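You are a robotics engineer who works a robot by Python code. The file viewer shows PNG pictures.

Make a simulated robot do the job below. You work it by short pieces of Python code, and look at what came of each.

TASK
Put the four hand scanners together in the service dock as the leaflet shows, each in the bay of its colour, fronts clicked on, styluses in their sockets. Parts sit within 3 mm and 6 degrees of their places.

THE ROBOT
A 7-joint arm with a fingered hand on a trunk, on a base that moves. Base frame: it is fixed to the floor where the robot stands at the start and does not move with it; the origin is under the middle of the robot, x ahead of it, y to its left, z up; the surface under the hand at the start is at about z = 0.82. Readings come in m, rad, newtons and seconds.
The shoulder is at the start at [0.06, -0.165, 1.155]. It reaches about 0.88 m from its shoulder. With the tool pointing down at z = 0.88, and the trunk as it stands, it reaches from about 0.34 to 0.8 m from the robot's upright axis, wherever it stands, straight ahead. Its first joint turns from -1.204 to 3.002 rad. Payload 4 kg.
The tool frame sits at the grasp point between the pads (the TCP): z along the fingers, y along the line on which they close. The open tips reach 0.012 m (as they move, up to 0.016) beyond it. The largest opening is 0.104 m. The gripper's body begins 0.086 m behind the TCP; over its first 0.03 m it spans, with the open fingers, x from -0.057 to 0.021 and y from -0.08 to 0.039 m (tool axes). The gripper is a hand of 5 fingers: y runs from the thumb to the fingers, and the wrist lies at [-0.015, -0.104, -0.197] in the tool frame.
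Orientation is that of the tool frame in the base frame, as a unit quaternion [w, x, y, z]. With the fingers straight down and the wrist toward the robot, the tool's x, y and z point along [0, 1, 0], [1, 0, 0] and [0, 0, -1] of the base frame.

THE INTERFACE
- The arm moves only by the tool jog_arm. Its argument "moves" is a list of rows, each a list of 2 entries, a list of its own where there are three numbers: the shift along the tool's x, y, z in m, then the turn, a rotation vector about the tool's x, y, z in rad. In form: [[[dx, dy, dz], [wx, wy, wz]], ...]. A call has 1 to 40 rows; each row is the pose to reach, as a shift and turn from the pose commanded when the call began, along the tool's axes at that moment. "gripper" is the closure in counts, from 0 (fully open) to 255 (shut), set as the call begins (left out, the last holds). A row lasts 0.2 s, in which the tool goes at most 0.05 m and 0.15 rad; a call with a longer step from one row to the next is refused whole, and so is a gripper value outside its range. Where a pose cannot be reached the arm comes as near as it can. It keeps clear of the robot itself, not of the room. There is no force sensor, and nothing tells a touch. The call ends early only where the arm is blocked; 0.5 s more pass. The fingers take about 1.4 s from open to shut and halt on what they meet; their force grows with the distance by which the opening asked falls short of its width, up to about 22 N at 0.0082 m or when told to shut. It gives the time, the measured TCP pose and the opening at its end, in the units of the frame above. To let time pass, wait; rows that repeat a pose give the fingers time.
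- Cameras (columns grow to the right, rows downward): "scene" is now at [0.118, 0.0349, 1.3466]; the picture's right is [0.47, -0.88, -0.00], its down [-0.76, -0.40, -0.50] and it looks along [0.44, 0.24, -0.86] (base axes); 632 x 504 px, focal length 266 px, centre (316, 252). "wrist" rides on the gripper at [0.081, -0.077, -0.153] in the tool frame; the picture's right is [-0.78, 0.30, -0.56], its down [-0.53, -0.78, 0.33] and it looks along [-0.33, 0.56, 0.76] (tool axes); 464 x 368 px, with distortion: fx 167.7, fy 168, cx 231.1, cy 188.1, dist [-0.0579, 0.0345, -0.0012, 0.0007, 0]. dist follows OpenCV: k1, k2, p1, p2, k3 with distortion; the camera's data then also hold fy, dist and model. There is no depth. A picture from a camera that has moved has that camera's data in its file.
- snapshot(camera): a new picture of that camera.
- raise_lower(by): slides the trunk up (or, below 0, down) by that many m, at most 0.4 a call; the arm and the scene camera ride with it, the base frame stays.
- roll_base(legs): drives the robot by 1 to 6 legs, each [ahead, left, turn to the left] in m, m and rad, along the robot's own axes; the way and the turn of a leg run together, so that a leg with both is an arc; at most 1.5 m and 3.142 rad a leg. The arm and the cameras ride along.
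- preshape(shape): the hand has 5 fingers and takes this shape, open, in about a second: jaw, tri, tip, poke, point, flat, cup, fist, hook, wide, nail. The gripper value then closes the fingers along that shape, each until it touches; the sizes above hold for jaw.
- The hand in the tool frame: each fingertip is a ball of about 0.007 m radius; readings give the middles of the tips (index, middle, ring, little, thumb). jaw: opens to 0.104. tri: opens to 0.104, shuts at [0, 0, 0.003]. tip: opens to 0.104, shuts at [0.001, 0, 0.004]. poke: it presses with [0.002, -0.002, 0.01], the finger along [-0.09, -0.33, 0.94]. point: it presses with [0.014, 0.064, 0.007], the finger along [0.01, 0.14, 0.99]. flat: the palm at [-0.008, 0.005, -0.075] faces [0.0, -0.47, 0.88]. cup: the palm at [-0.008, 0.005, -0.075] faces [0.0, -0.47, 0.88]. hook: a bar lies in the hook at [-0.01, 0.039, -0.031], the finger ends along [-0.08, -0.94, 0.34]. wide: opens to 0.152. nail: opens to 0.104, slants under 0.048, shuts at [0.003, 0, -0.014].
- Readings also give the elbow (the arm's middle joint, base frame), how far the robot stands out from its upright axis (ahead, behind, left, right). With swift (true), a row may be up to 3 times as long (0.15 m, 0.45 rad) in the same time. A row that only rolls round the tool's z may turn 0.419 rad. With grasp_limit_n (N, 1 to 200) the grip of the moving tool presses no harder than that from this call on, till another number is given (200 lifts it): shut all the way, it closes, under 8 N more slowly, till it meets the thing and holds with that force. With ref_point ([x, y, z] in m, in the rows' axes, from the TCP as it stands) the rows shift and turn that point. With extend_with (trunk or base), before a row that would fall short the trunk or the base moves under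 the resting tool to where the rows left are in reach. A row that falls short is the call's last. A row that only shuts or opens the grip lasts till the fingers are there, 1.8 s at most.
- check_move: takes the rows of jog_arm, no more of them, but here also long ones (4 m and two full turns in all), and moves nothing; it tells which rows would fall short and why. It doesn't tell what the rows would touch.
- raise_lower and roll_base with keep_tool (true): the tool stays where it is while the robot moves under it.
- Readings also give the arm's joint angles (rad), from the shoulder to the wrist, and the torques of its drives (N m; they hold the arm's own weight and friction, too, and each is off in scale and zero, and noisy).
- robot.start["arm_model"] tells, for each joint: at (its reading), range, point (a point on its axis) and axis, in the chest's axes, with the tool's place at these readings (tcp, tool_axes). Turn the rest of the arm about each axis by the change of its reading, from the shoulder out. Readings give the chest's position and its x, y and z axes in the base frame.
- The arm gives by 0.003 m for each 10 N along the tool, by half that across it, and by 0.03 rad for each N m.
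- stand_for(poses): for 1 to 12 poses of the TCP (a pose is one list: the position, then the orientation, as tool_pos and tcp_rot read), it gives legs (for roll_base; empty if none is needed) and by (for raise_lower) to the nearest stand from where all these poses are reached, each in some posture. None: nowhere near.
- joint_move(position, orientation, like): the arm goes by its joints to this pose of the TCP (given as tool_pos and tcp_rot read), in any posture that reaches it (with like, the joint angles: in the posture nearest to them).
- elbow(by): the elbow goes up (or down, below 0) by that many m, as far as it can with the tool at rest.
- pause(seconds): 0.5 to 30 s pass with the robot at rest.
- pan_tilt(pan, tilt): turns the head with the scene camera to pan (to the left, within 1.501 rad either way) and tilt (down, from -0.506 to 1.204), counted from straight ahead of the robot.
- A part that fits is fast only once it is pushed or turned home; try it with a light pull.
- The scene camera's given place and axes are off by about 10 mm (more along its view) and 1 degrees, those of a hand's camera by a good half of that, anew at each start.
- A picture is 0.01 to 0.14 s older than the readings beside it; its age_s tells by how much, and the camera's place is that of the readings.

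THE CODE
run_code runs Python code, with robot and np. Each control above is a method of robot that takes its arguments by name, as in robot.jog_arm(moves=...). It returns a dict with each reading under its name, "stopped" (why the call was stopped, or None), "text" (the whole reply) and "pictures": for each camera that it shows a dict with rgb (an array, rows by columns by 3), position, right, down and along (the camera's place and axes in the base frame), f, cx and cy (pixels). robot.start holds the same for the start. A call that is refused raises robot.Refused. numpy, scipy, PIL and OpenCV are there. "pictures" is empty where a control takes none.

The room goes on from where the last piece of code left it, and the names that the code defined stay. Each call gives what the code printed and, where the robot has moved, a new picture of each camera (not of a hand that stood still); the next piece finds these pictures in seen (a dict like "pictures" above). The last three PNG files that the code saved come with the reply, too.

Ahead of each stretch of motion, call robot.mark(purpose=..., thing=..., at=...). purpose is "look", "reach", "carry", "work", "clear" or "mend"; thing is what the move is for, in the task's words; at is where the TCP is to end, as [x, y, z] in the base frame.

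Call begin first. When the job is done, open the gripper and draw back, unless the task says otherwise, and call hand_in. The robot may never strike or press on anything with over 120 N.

Request:
begin()

```text
The code runs in /workdir/runs/start0.
clock: 0.0
tool_pos: [0.306, 0.2309, 1.239]
tcp_rot: [-0.001, 0.708, 0.707, -0.001]
finger_gap: 0.1037
shape: jaw
fingertips: [[0.0052, 0.0577, 0.0032], [-0.0108, 0.0584, 0.0044], [-0.0276, 0.0583, 0.0007], [-0.0424, 0.0571, -0.0186], [0.0, -0.0586, 0.0017]]
joint angles: [2.471, -0.143, -1.374, 1.576, -1.314, 1.724, -1.379]
joint torques: [9.71, 7.79, 4.54, -5.46, -0.82, 0.16, 0.01]
elbow: [0.2661, -0.0961, 1.4207]
trunk travel left (down, up): [-0.65, 0.26]
robot x, y, heading: [-0.0019, 0.0, 0.001]
stands out: [0.381, 0.24, 0.259, 0.24]
chest position: [0.0018, -0.0001, 1.1558]
chest axes: [[1.0, 0.0, -0.0016], [0.0, 1.0, 0.0], [0.0016, 0.0, 1.0]]
head pan, tilt: [0.487, 1.044]
at 0 s; pictures: scene, wrist
```

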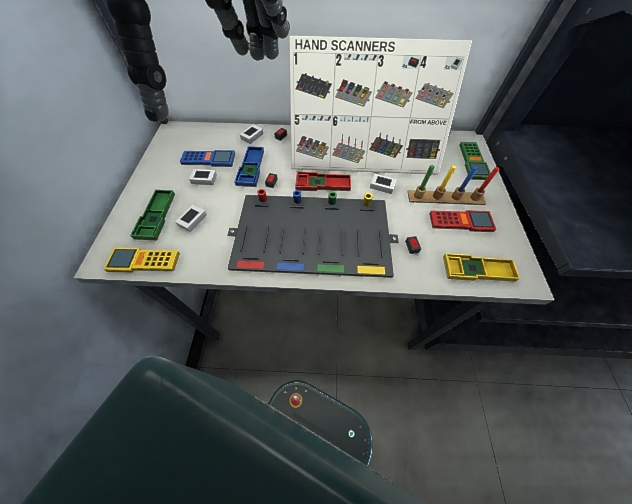

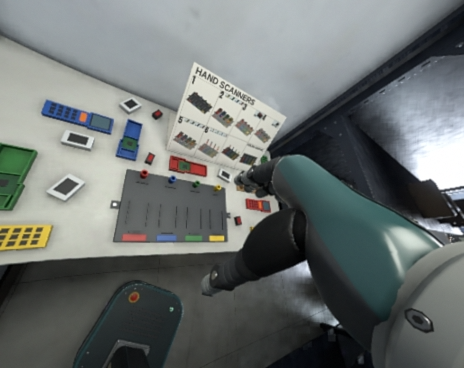

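```python
import numpy as np, cv2
from PIL import Image
print(robot.start.keys())
print(robot.start['arm_model'])
s=robot.start['pictures']['scene']
for k,v in s.items():
    if k!='rgb': print(k,v)
w=robot.start['pictures']['wrist']
for k,v in w.items():
    if k!='rgb': print(k,v)
def crop(p,x0,y0,x1,y1,sc,name):
    im=Image.fromarray(p['rgb'] if isinstance(p,dict) else p).crop((x0,y0,x1,y1)).resize((int((x1-x0)*sc),int((y1-y0)*sc)),Image.BICUBIC)
    im.save(name)
crop(s,280,30,480,180,7,'a.png')
crop(s,70,110,320,290,6,'b.png')
crop(s,290,130,540,310,6,'c.png')
```

```text
dict_keys(['stopped', 'text', 'clock', 'tool_pos', 'tcp_rot', 'finger_gap', 'shape', 'fingertips', 'joint angles', 'joint torques', 'elbow', 'trunk travel left (down, up)', 'robot x, y, heading', 'stands out', 'chest position', 'chest axes', 'head pan, tilt', 'pictures', 'arm_model'])
{'at': [2.47174, -0.14277, -1.37392, 1.57516, -1.31493, 1.72439, -1.37881], 'range': [[-1.15192, 2.96706], [-0.40143, 2.56563], [-2.56563, 2.56563], [0.03491, 2.51327], [-2.86234, 2.86234], [-2.00713, 2.00713], [-3.00197, 3.00197]], 'point': [[0.0581, -0.095, 0.0], [0.0581, -0.165, 0.0], [0.1207, -0.1505, 0.0793], [0.2618, -0.0972, 0.2644], [0.2492, 0.0051, 0.2808], [0.1964, 0.2162, 0.2826], [0.2296, 0.2162, 0.2387]], 'axis': [[0.0, -1.0, 0.0], [0.785, 0.0, -0.6195], [0.6132, 0.1423, 0.777], [-0.7526, -0.1936, 0.6294], [-0.2426, 0.9701, 0.0082], [-0.7827, -0.1907, -0.5925], [0.6035, 0.0001, -0.7973]], 'slides': [False, False, False, False, False, False, False], 'tcp': [0.3013, 0.2312, 0.0856], 'tool_axes': [[0.0, 1.0, 0.0001], [1.0, 0.0, 0.0022], [0.0022, 0.0001, -1.0]]}
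position [0.118  0.0349 1.3466]
right [ 4.684e-01 -8.835e-01 -8.000e-04]
down [-0.7643 -0.4047 -0.5021]
along [ 0.4433  0.2358 -0.8648]
f 265.6
cx 316.0
cy 252.0
age_s 0.103
position [0.2307 0.312  1.3931]
right [ 0.2975 -0.7761  0.556 ]
down [-0.7765 -0.5355 -0.332 ]
along [ 0.5555 -0.333  -0.762 ]
f 167.7
cx 231.1
cy 188.1
fy 168.0
dist [-0.0579  0.0345 -0.0012  0.0007  0.    ]
model radial
age_s 0.106
at 0 s; pictures: a.png, b.png, c.png
```

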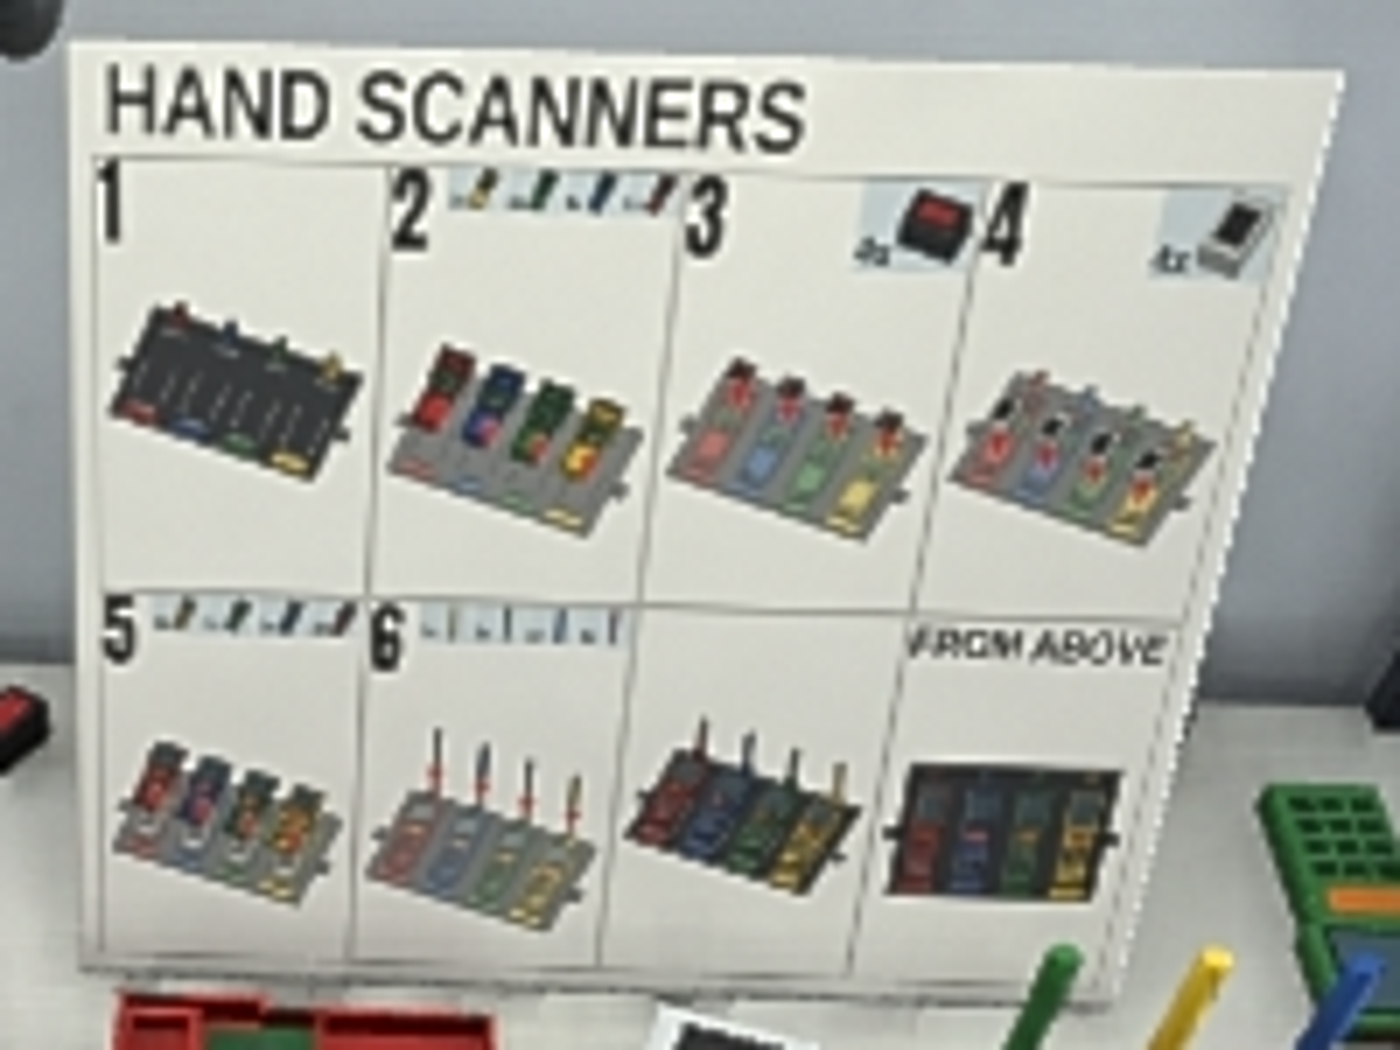

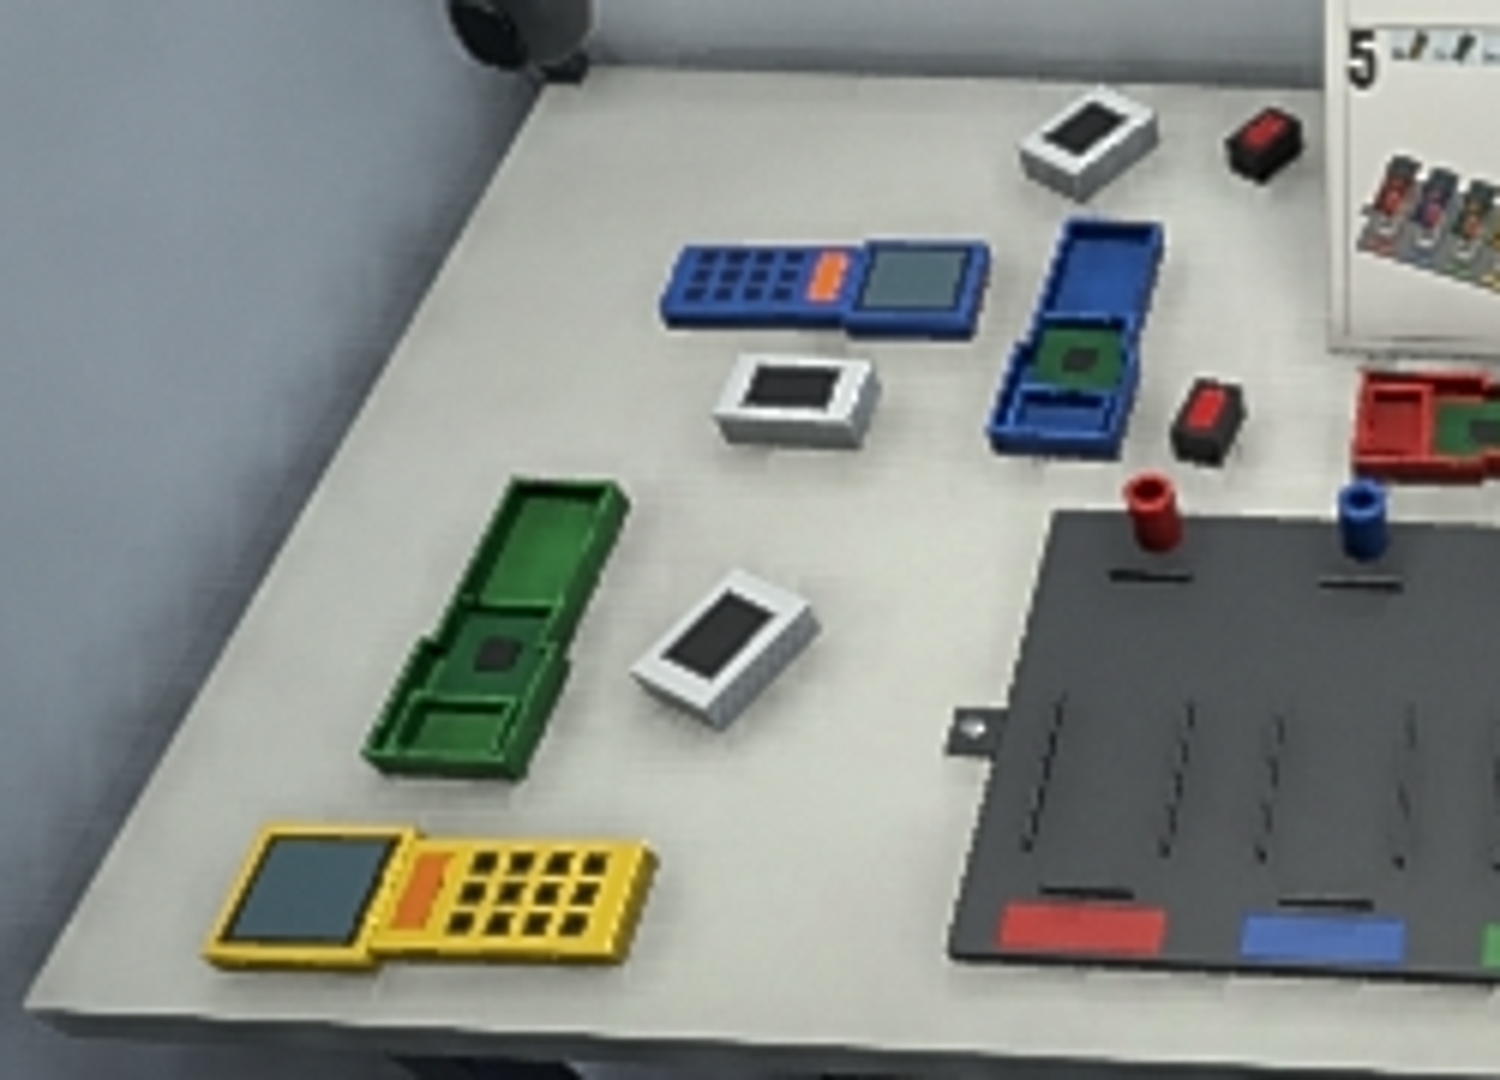

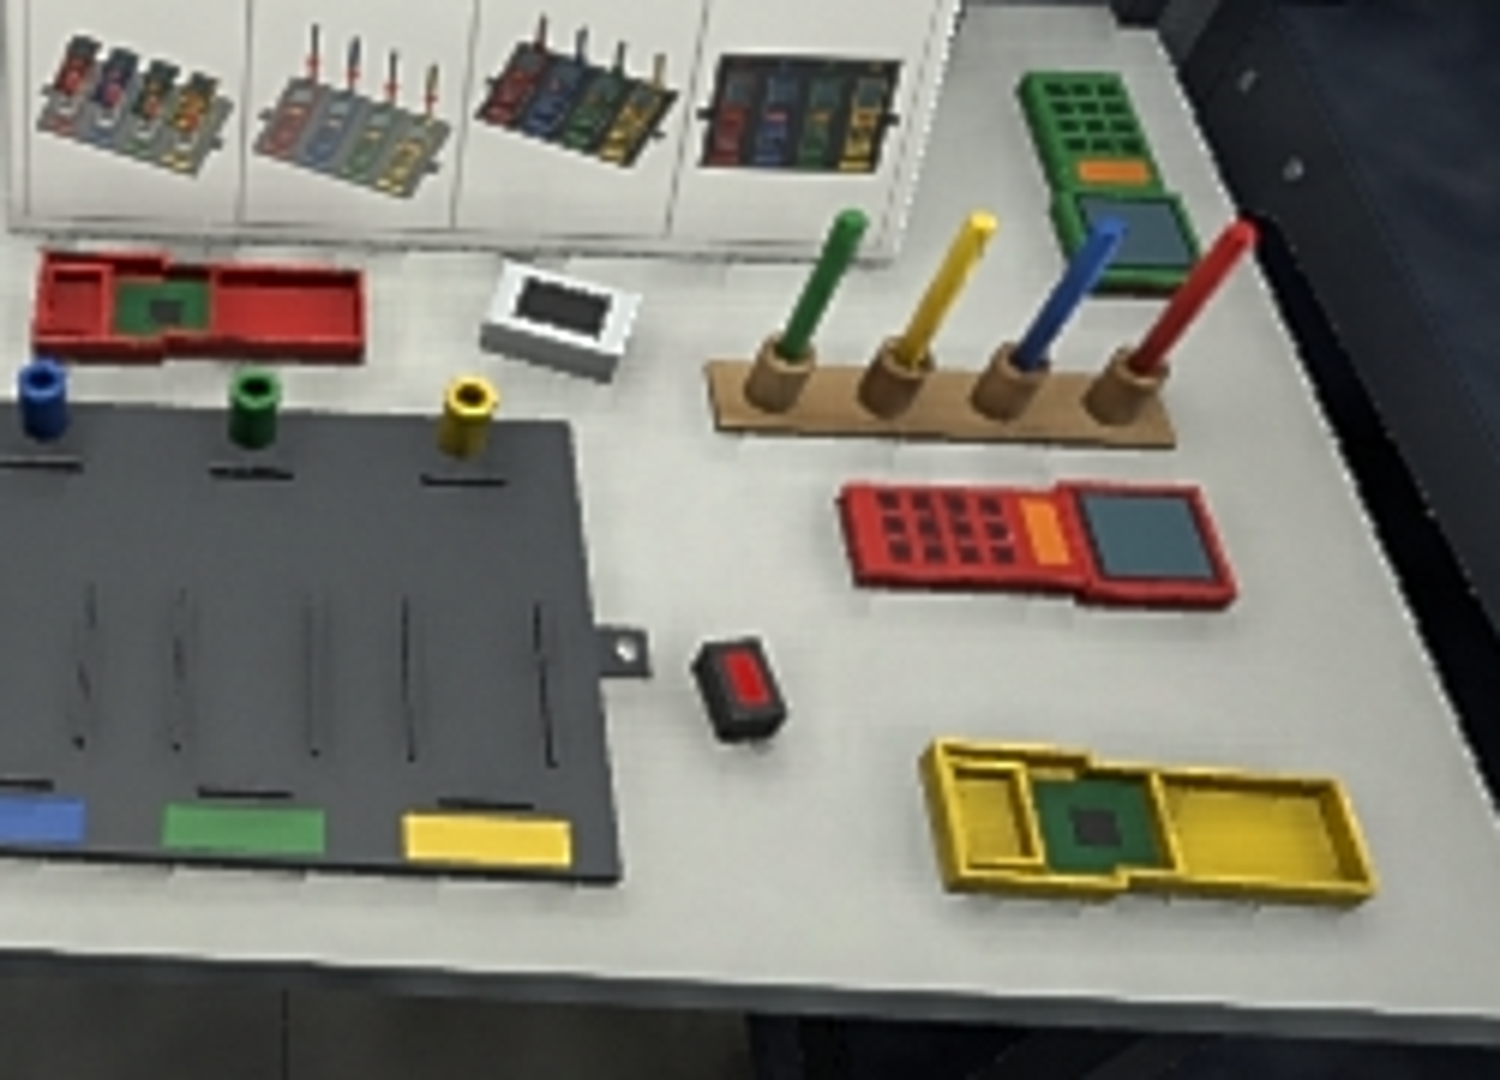

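```python
def cam_arrays(p):
    return np.array(p['position'],float), np.stack([np.array(p['right'],float),np.array(p['down'],float),np.array(p['along'],float)],1)
def proj(p,P):
    c,R=cam_arrays(p); Q=(np.asarray(P,float)-c)@R
    x=Q[...,0]/Q[...,2]; y=Q[...,1]/Q[...,2]
    if 'dist' in p:
        k1,k2,p1,p2,k3=p['dist']; r2=x*x+y*y; g=1+k1*r2+k2*r2**2+k3*r2**3
        x,y=x*g+2*p1*x*y+p2*(r2+2*x*x), y*g+p1*(r2+2*y*y)+2*p2*x*y
    return np.stack([p['cx']+p['f']*x,p['cy']+p.get('fy',p['f'])*y],-1)
def ray(p,u,v):
    c,R=cam_arrays(p)
    x=(u-p['cx'])/p['f']; y=(v-p['cy'])/p.get('fy',p['f'])
    if 'dist' in p:
        K=np.array([[p['f'],0,p['cx']],[0,p['fy'],p['cy']],[0,0,1]])
        x,y=cv2.undistortPointsIter(np.array([[[u,v]]],float),K,np.array(p['dist']),None,None,(3,50,1e-9))[0,0]
    return c,R@np.array([x,y,1.0])
def hit(p,u,v,z):
    c,d=ray(p,u,v); return c+d*(z-c[2])/d[2]
for n,(u,v) in dict(FL=(74.5,277.5),FR=(553,300),BL=(161,122),BR=(483,134),dFL=(228.5,269),dFR=(393.5,276.5),dBR=(385,200.5),dBL=(246,195)).items():
    print(n,hit(s,u,v,0.82).round(4))
r=robot.snapshot(camera='scene'); print(r.keys())
crop(w,0,30,464,280,3.3,'a.png')
ims=[robot.snapshot(camera='scene')['pictures']['scene']['rgb'].astype(float) for i in range(8)]
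print(np.std(ims,axis=0).mean())
avg=np.mean(ims,0).astype(np.uint8)
crop(avg,60,20,570,320,3,'b.png')
```

```text
FL [0.0857 0.6123 0.82  ]
FR [ 0.5162 -0.3097  0.82  ]
BL [0.5811 0.8432 0.82  ]
BR [ 1.0014 -0.0798  0.82  ]
dFL [0.259  0.3291 0.82  ]
dFR [4.124e-01 6.000e-04 8.200e-01]
dBR [0.6072 0.093  0.82  ]
dBL [0.4547 0.4214 0.82  ]
dict_keys(['stopped', 'text', 'taken', 'pictures'])
0.7100528951733087
at 0 s; pictures: a.png, b.png
```

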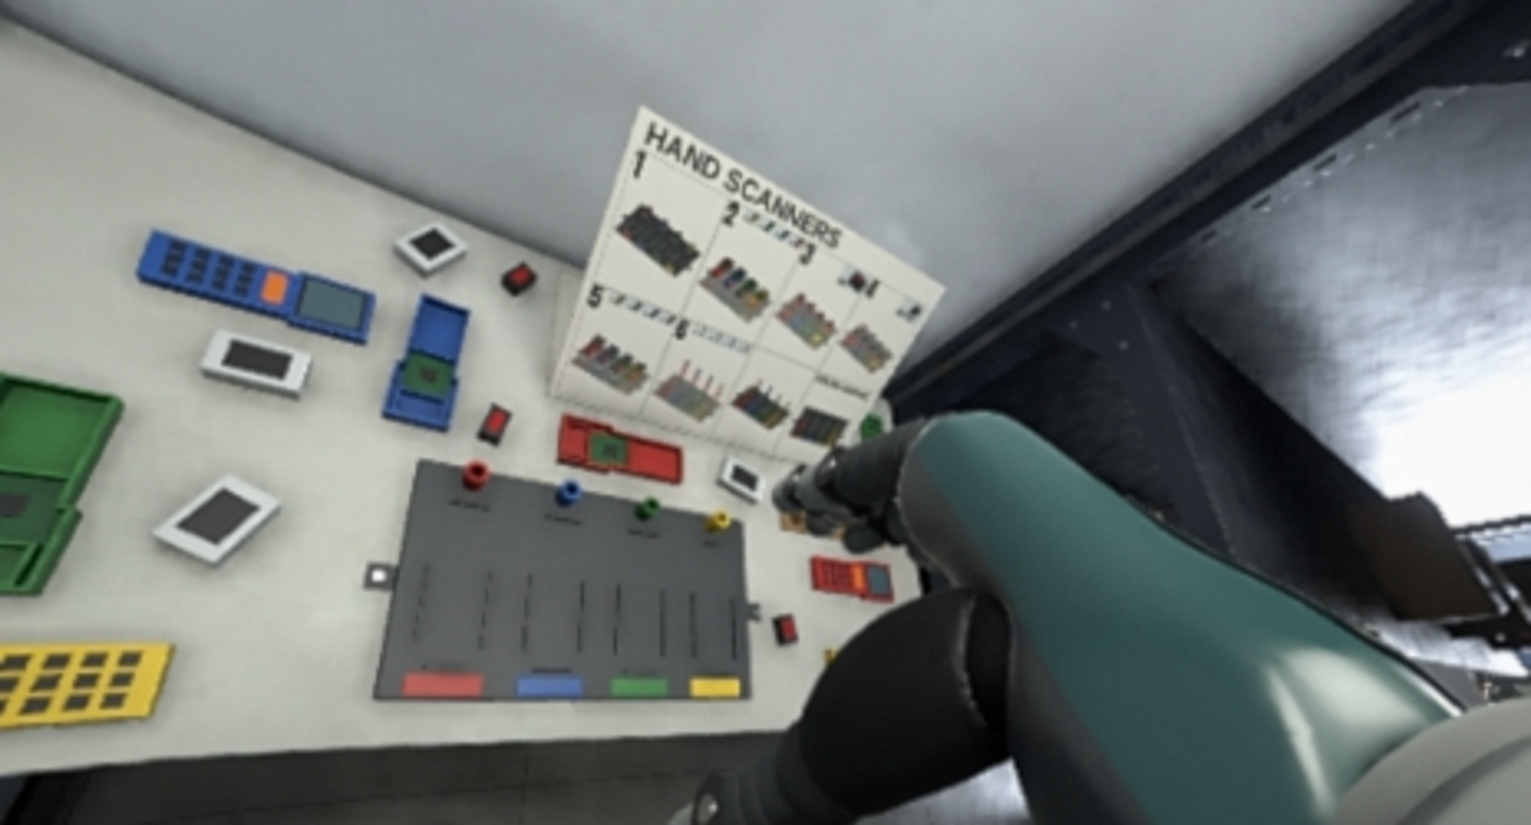

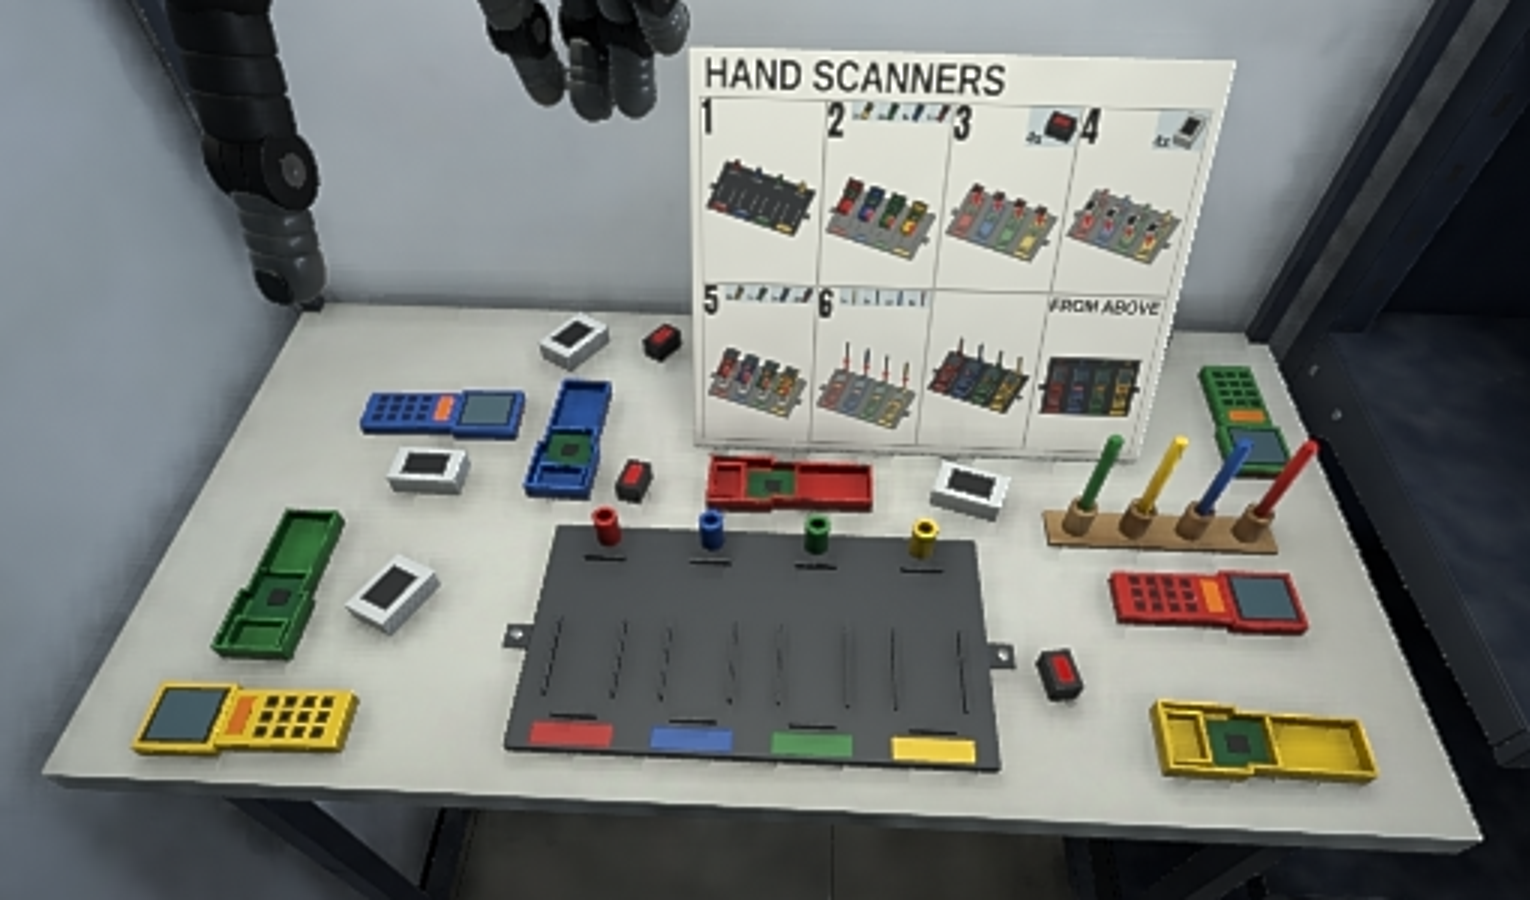

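```python
S0=dict(s); S0['rgb']=avg
TH=0.4367
ex=np.array([np.cos(TH),np.sin(TH),0]); ey=np.array([-np.sin(TH),np.cos(TH),0]); ez=np.array([0,0,1.])
def T2B(a,b,z): return a*ex+b*ey+z*ez
def B2T(P): P=np.asarray(P); return np.stack([P@ex,P@ey,P[...,2]],-1)
def topview(p,a0,a1,b0,b1,z,res,name=None,grid=0.05):
    # a: ahead (up in image), b: left (left in image)
    A=np.arange(a1,a0,-res); Bv=np.arange(b1,b0,-res)
    AA,BB=np.meshgrid(A,Bv,indexing='ij')
    P=AA[...,None]*ex+BB[...,None]*ey+z*ez
    uv=proj(p,P).astype(np.float32)
    im=cv2.remap(np.ascontiguousarray(p['rgb']),uv[...,0],uv[...,1],cv2.INTER_CUBIC)
    if grid:
        for a in np.arange(np.ceil(a0/grid)*grid,a1,grid):
            y=int(round((a1-a)/res)); cv2.line(im,(0,y),(12,y),(255,0,255),1); cv2.putText(im,'%.3f'%a,(14,y+4),0,0.4,(255,0,255),1)
            for b in np.arange(np.ceil(b0/grid)*grid,b1,grid):
                x=int(round((b1-b)/res)); cv2.drawMarker(im,(x,y),(255,0,255),cv2.MARKER_CROSS,5,1)
        for b in np.arange(np.ceil(b0/grid)*grid,b1,grid):
            x=int(round((b1-b)/res)); cv2.putText(im,'%.3f'%b,(x-18,12),0,0.4,(255,0,255),1)
    if name: Image.fromarray(im).save(name)
    return im
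topview(S0,0.3,0.95,-0.55,0.6,0.82,0.00075,'a.png')
crop(avg,140,95,190,145,16,'b.png')
crop(avg,290,135,460,175,9,'c.png')
```

```text
at 0 s; pictures: a.png, b.png, c.png
```

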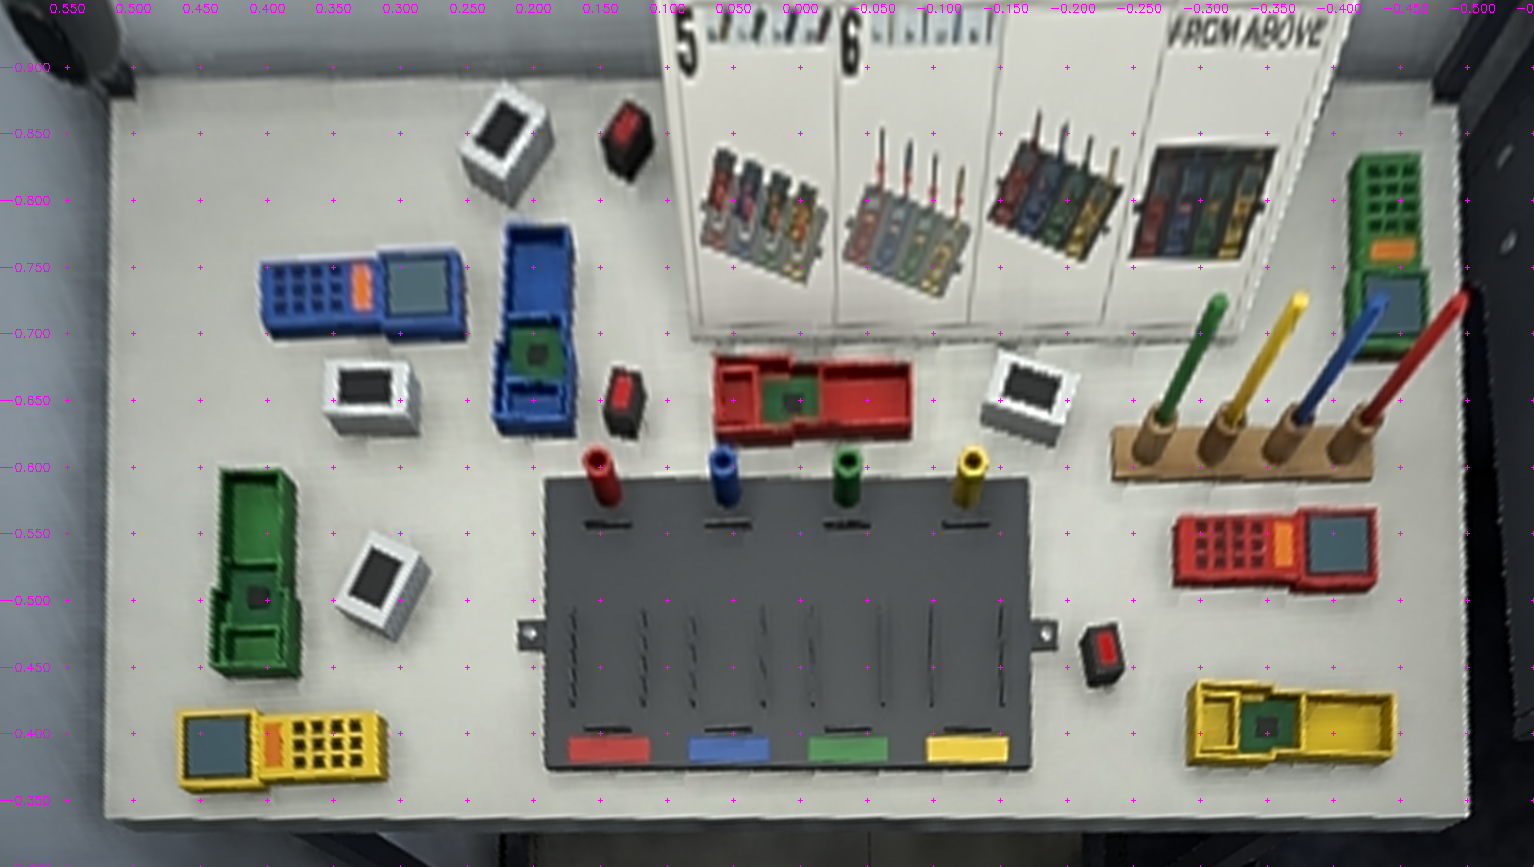

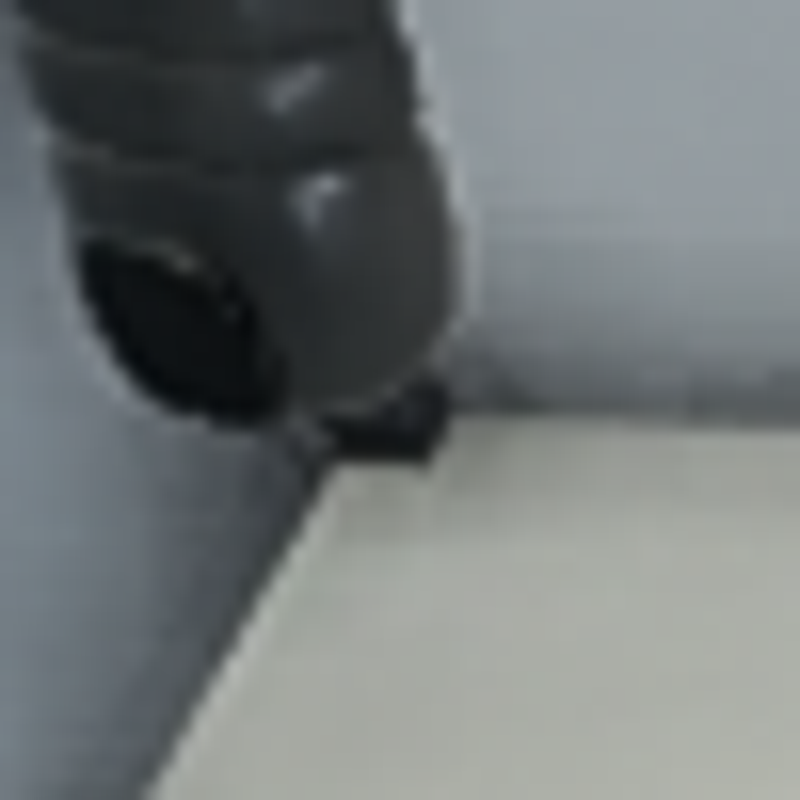

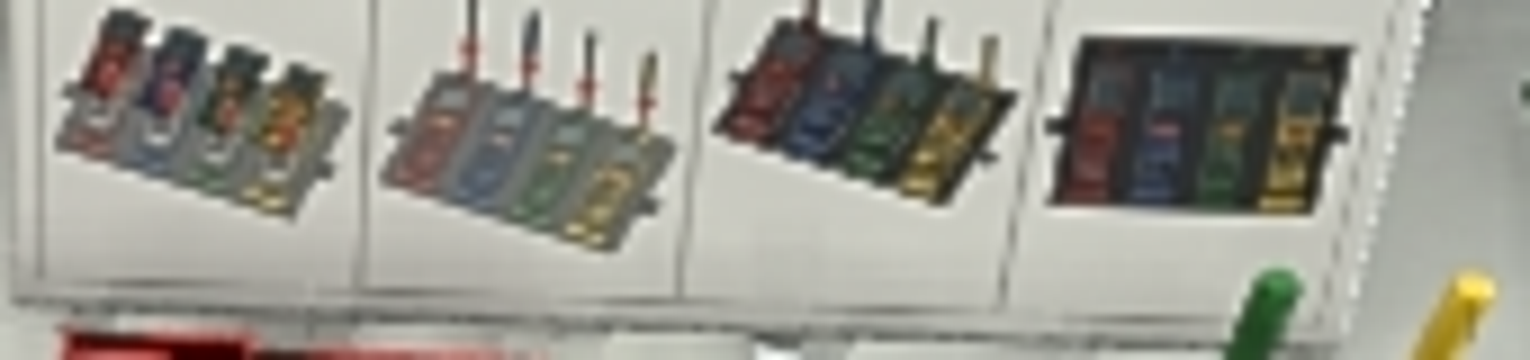

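```python
wi=[robot.snapshot(camera='wrist')['pictures']['wrist'] for i in range(8)]
W0=dict(wi[0]); W0['rgb']=np.mean([x['rgb'].astype(float) for x in wi],0).astype(np.uint8)
def tri(obs):
    A=np.zeros((3,3));b=np.zeros(3); rs=[]
    for p,u,v in obs:
        c,d=ray(p,u,v); d=d/np.linalg.norm(d); M=np.eye(3)-np.outer(d,d); A+=M; b+=M@c; rs.append((c,M))
    X=np.linalg.solve(A,b); return X,[round(float(np.linalg.norm(M@(X-c))),4) for c,M in rs]
for n,a,b in [('TL',(290,36),(194.2,61.5)),('TR',(472,40.5),(286.4,117.3)),('BL',(291.5,168.5),(167,150.3)),('screwL',(231.7,231.2),(114.2,204.2)),('dFL',(228.5,269),(113.2,241)),('redsock',(261.3,191.6),(144.2,173.2))]:
    X,e=tri([(S0,*a),(W0,*b)]); print(n,B2T(X).round(4),e)
crop(W0,140,50,300,200,8,'a.png')
crop(W0,100,150,290,260,8,'b.png')
```

```text
TL [0.8801 0.0764 1.069 ] [0.0117, 0.0117]
TR [ 0.8633 -0.3408  1.0745] [0.011, 0.011]
BL [0.717  0.0761 0.8101] [0.0107, 0.0107]
screwL [0.4932 0.2085 0.7984] [0.0054, 0.0054]
dFL [0.3864 0.1932 0.8006] [0.0044, 0.0044]
redsock [0.5953 0.1426 0.836 ] [0.0062, 0.0062]
at 0 s; pictures: a.png, b.png
```

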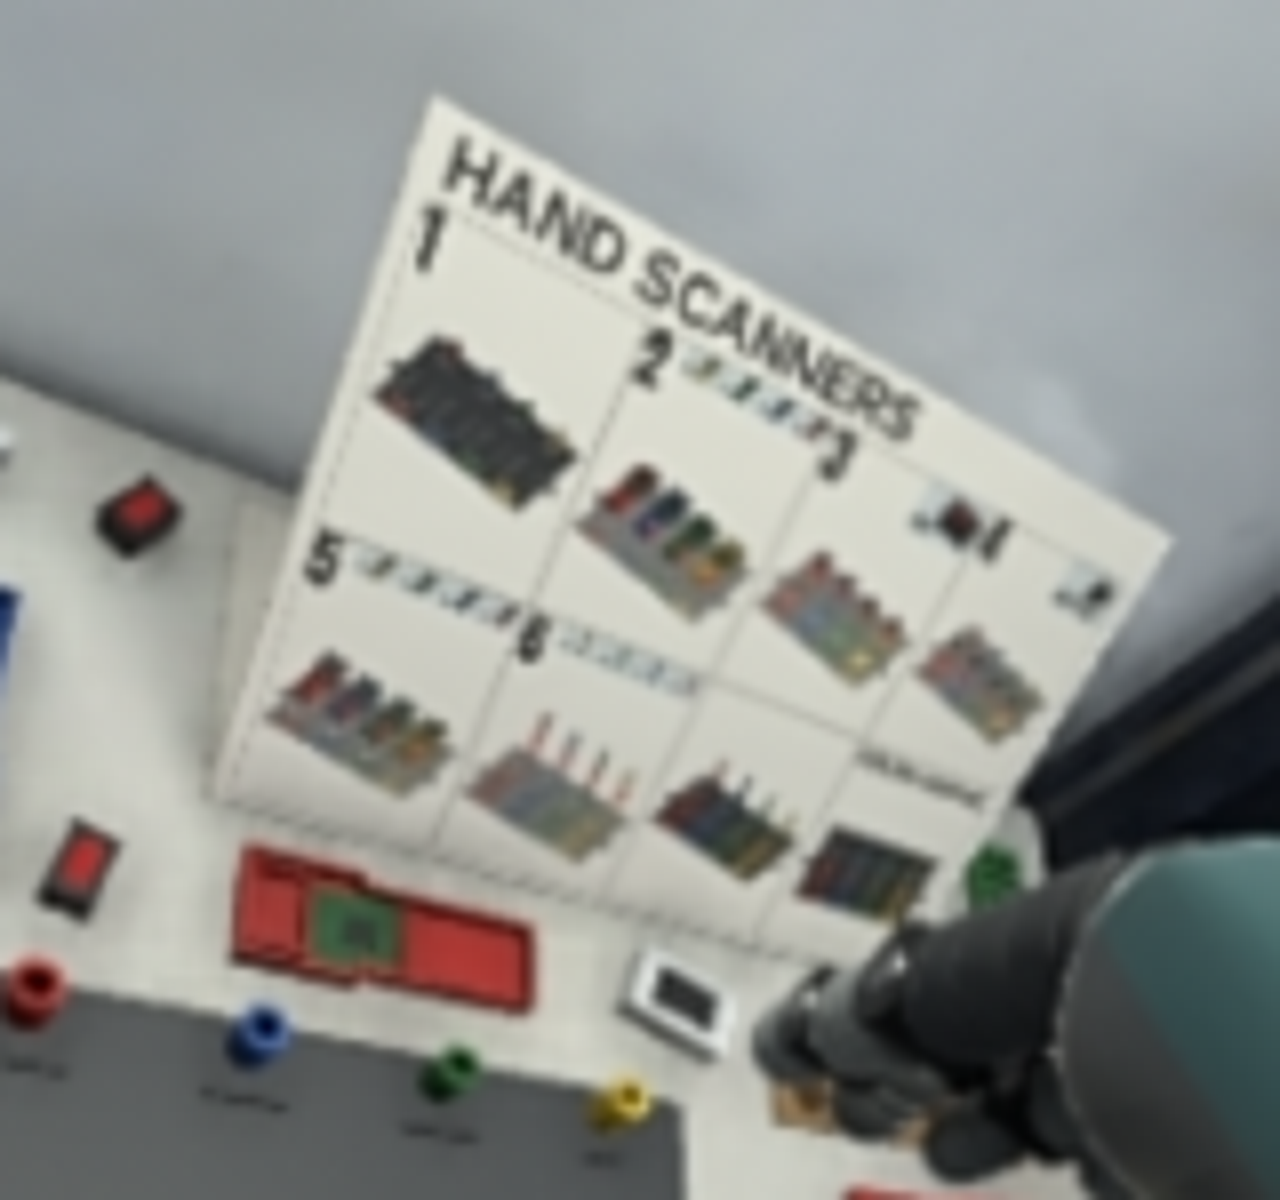

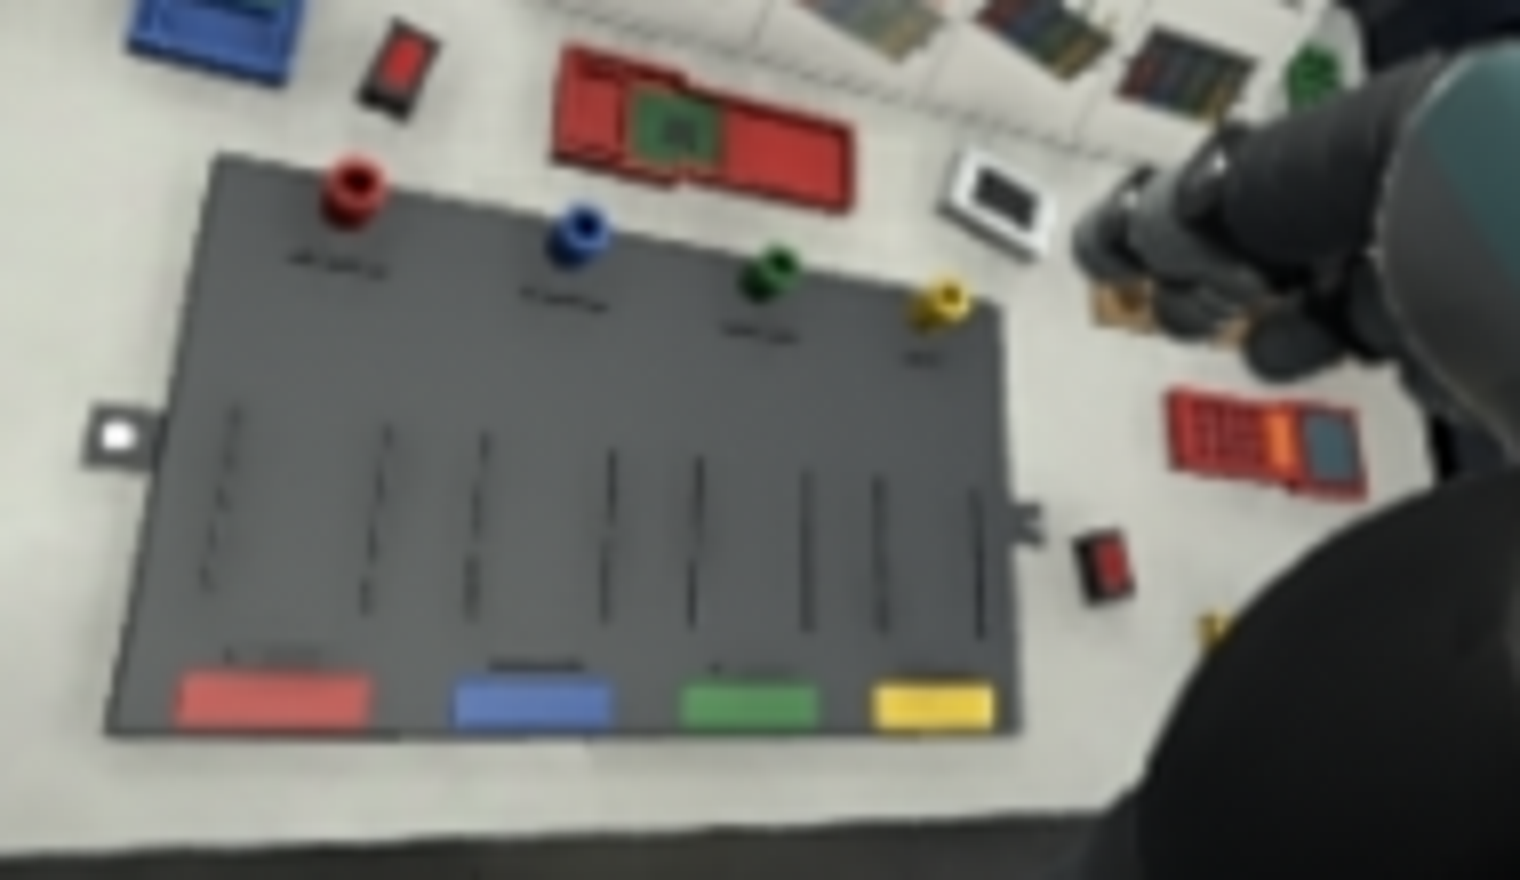

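```python
from scipy.spatial.transform import Rotation as Rot
from scipy.optimize import least_squares
AM=robot.start['arm_model']
Q0=np.array(AM['at']); PT=np.array(AM['point']); AX=np.array(AM['axis']); AX/=np.linalg.norm(AX,axis=1)[:,None]
LIM=np.array(AM['range']); TCP0=np.array(AM['tcp']); R0=np.array(AM['tool_axes']).T
def rotm(a,t):
    K=np.array([[0,-a[2],a[1]],[a[2],0,-a[0]],[-a[1],a[0],0]]); return np.eye(3)+np.sin(t)*K+(1-np.cos(t))*K@K
def fk(q,full=False):
    R=np.eye(3); t=np.zeros(3); ps=[];axs=[]
    for i in range(7):
        ps.append(R@PT[i]+t); axs.append(R@AX[i])
        Ri=rotm(AX[i],q[i]-Q0[i]); t=t+R@(PT[i]-Ri@PT[i]); R=R@Ri
    p=R@TCP0+t; Rt=R@R0
    return (p,Rt,np.array(ps),np.array(axs)) if full else (p,Rt)
def Rz(t): return rotm([0,0,1],t)
RD=np.array([[0,1,0],[1,0,0],[0,0,-1.]]).T
def Ryaw(psi): # tool down, tool y heading psi (in the frame used)
    return Rz(psi)@RD
SH=PT[1]; EL=PT[3]; WR=PT[5]
print('upper',np.linalg.norm(EL-SH),'fore',np.linalg.norm(WR-EL),'wrist in tool',R0.T@(WR-TCP0),'j7 axis tool',R0.T@AX[6], 'j7 pt',R0.T@(PT[6]-TCP0))
def ik(p,R,q,it=60,lim=0.06):
    q=np.array(q,float)
    for k in range(it):
        pp,RR,ps,axs=fk(q,True)
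        e=np.r_[p-pp,0.3*Rot.from_matrix(R@RR.T).as_rotvec()]
        if np.linalg.norm(e)<1e-4: return q,True
        J=np.r_[np.cross(axs,pp-ps).T,0.3*axs.T]
        dq=J.T@np.linalg.solve(J@J.T+1e-4*np.eye(6),e)
        m=np.abs(dq).max()
        if m>0.4: dq*=0.4/m
        q=np.clip(q+dq,LIM[:,0]+lim,LIM[:,1]-lim)
    return q,False
def quat(R): x=Rot.from_matrix(R).as_quat(); return [float(x[3]),float(x[0]),float(x[1]),float(x[2])]
def qmat(q): return Rot.from_quat([q[1],q[2],q[3],q[0]]).as_matrix()
rng=np.random.default_rng(0)
def sols(pc,Rc,n=25):
    out=[]
    for i in range(n):
        q,ok=ik(pc,Rc,rng.uniform(LIM[:,0],LIM[:,1]))
        if ok: out.append(q)
    return out
np.set_printoptions(precision=4,suppress=True,linewidth=160)
for psi in [-90,-45,0,45,90,135,180]:
    so=sols(np.array([0.42,0.0,0.835-1.156]),Ryaw(np.radians(psi)))
    print(psi,len(so))
    so.sort(key=lambda q:-np.min(np.minimum(q-LIM[:,0],LIM[:,1]-q)))
    for q in so[:4]: print('   ',q.round(2),fk(q,True)[2][3].round(2))
```

```text
upper 0.34058462971778397 fore 0.3206679902952585 wrist in tool [-0.0149803  -0.1044666  -0.19723228] j7 axis tool [2.02710181e-05 6.01776165e-01 7.98667824e-01] j7 pt [-0.01498469 -0.07136318 -0.15325924]
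-90 4
    [ 1.76  0.04 -2.15  1.74 -1.43  1.62  0.03] [ 0.39 -0.16  0.05]
    [ 1.75  0.05 -2.15  1.74 -1.44  1.63  0.03] [ 0.39 -0.16  0.05]
    [ 1.48  0.17 -1.85  1.74 -1.69  1.95  0.03] [ 0.39 -0.2  -0.04]
    [ 1.48  0.17 -1.85  1.74 -1.69  1.95  0.03] [ 0.39 -0.2  -0.04]
-45 8
    [ 1.7   0.18 -2.1   2.04 -1.98  1.64 -0.44] [ 0.39 -0.21  0.03]
    [ 1.8   0.12 -2.19  2.04  1.23 -1.53  2.75] [ 0.39 -0.19  0.07]
    [ 1.82  0.1  -2.21  2.04  1.24 -1.5   2.76] [ 0.39 -0.18  0.07]
    [ 1.43  0.29 -1.84  2.04  0.96 -1.9   2.56] [ 0.39 -0.24 -0.05]
0 13
    [ 1.82  0.34 -2.28  2.25 -2.43  1.25 -0.95] [ 0.38 -0.27  0.07]
    [ 1.7   0.43 -2.15  2.25  0.68 -1.34  2.08] [ 0.37 -0.29  0.03]
    [ 0.15  0.03 -0.58  2.25 -0.25 -1.8   0.47] [ 0.12 -0.16 -0.33]
    [ 1.08  0.58 -1.53  2.25 -2.68  1.67 -1.56] [ 0.32 -0.34 -0.14]
45 15
    [ 1.02  0.8  -1.4   2.21 -2.39  1.08 -2.47] [ 0.27 -0.39 -0.13]
    [ 1.49  0.77 -1.92  2.21 -2.42  0.84 -2.15] [ 0.31 -0.39 -0.03]
    [ 1.62  0.72 -2.07  2.21 -2.45  0.77 -2.04] [ 0.32 -0.38  0.  ]
    [ 1.13  0.81 -1.52  2.21 -2.39  1.03 -2.4 ] [ 0.28 -0.4  -0.11]
90 8
    [ 0.67  0.61 -0.84  1.96  1.3  -1.36 -0.58] [ 0.25 -0.35 -0.22]
    [ 0.75  0.66 -0.94  1.96  1.34 -1.28 -0.56] [ 0.26 -0.36 -0.2 ]
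    [ 0.77  0.67 -0.96  1.96 -1.79  1.26  2.59] [ 0.26 -0.36 -0.19]
    [ 1.73  0.68 -2.17  1.96  1.9  -0.47 -0.61] [ 0.33 -0.36  0.03]
135 6
    [ 1.09  0.56 -1.29  1.66  1.8  -1.46 -1.34] [ 0.33 -0.33 -0.13]
    [ 1.63  0.52 -2.03  1.66 -0.83  1.02  1.56] [ 0.36 -0.32  0.01]
    [ 1.68  0.5  -2.1   1.66 -0.77  0.99  1.52] [ 0.36 -0.31  0.02]
    [ 0.94  0.51 -1.07  1.66  1.67 -1.61 -1.31] [ 0.31 -0.31 -0.17]
180 8
    [ 1.66  0.27 -2.09  1.48 -0.83  1.42  0.96] [ 0.39 -0.24  0.02]
    [ 1.51  0.33 -1.87  1.48 -1.01  1.55  1.06] [ 0.39 -0.26 -0.02]
    [ 1.3   0.36 -1.55  1.48  1.91 -1.75 -1.99] [ 0.37 -0.26 -0.09]
    [ 1.22  0.35 -1.44  1.48 -1.31  1.82  1.18] [ 0.37 -0.26 -0.11]
at 0 s; pictures: none, as the robot has not moved
```

```python
import os,time,sys
print(os.cpu_count(), sys.version)
try:
    import numba; print('numba')
except Exception as e: print(e)
g=(255*(avg/255.)**0.6).astype(np.uint8)
crop(g,0,0,632,504,2.4,'a.png')
g2=(255*(W0['rgb']/255.)**0.6).astype(np.uint8)
crop(g2,0,0,464,368,3,'b.png')
for n,u,v in [('wallL',187,368),('wallL2',207,292),('footL',215,337),('footR',410,347),('shelf',632,360),('shelf2',440,345)]:
    print(n,B2T(hit(S0,u,v,0)).round(3))
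X,e=tri([(S0,296,400),(W0,133,297)]); print('estop',X,e)
```

```text
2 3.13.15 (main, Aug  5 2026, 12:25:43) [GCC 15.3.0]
No module named 'numba'
wallL [0.245 0.593 0.   ]
wallL2 [0.624 0.597 0.   ]
footL [0.392 0.497 0.   ]
footR [ 0.393 -0.46   0.   ]
shelf [ 0.387 -1.503  0.   ]
shelf2 [ 0.41  -0.607  0.   ]
estop [0.1016 0.111  0.2036] [0.0016, 0.0016]
at 0 s; pictures: a.png, b.png
```

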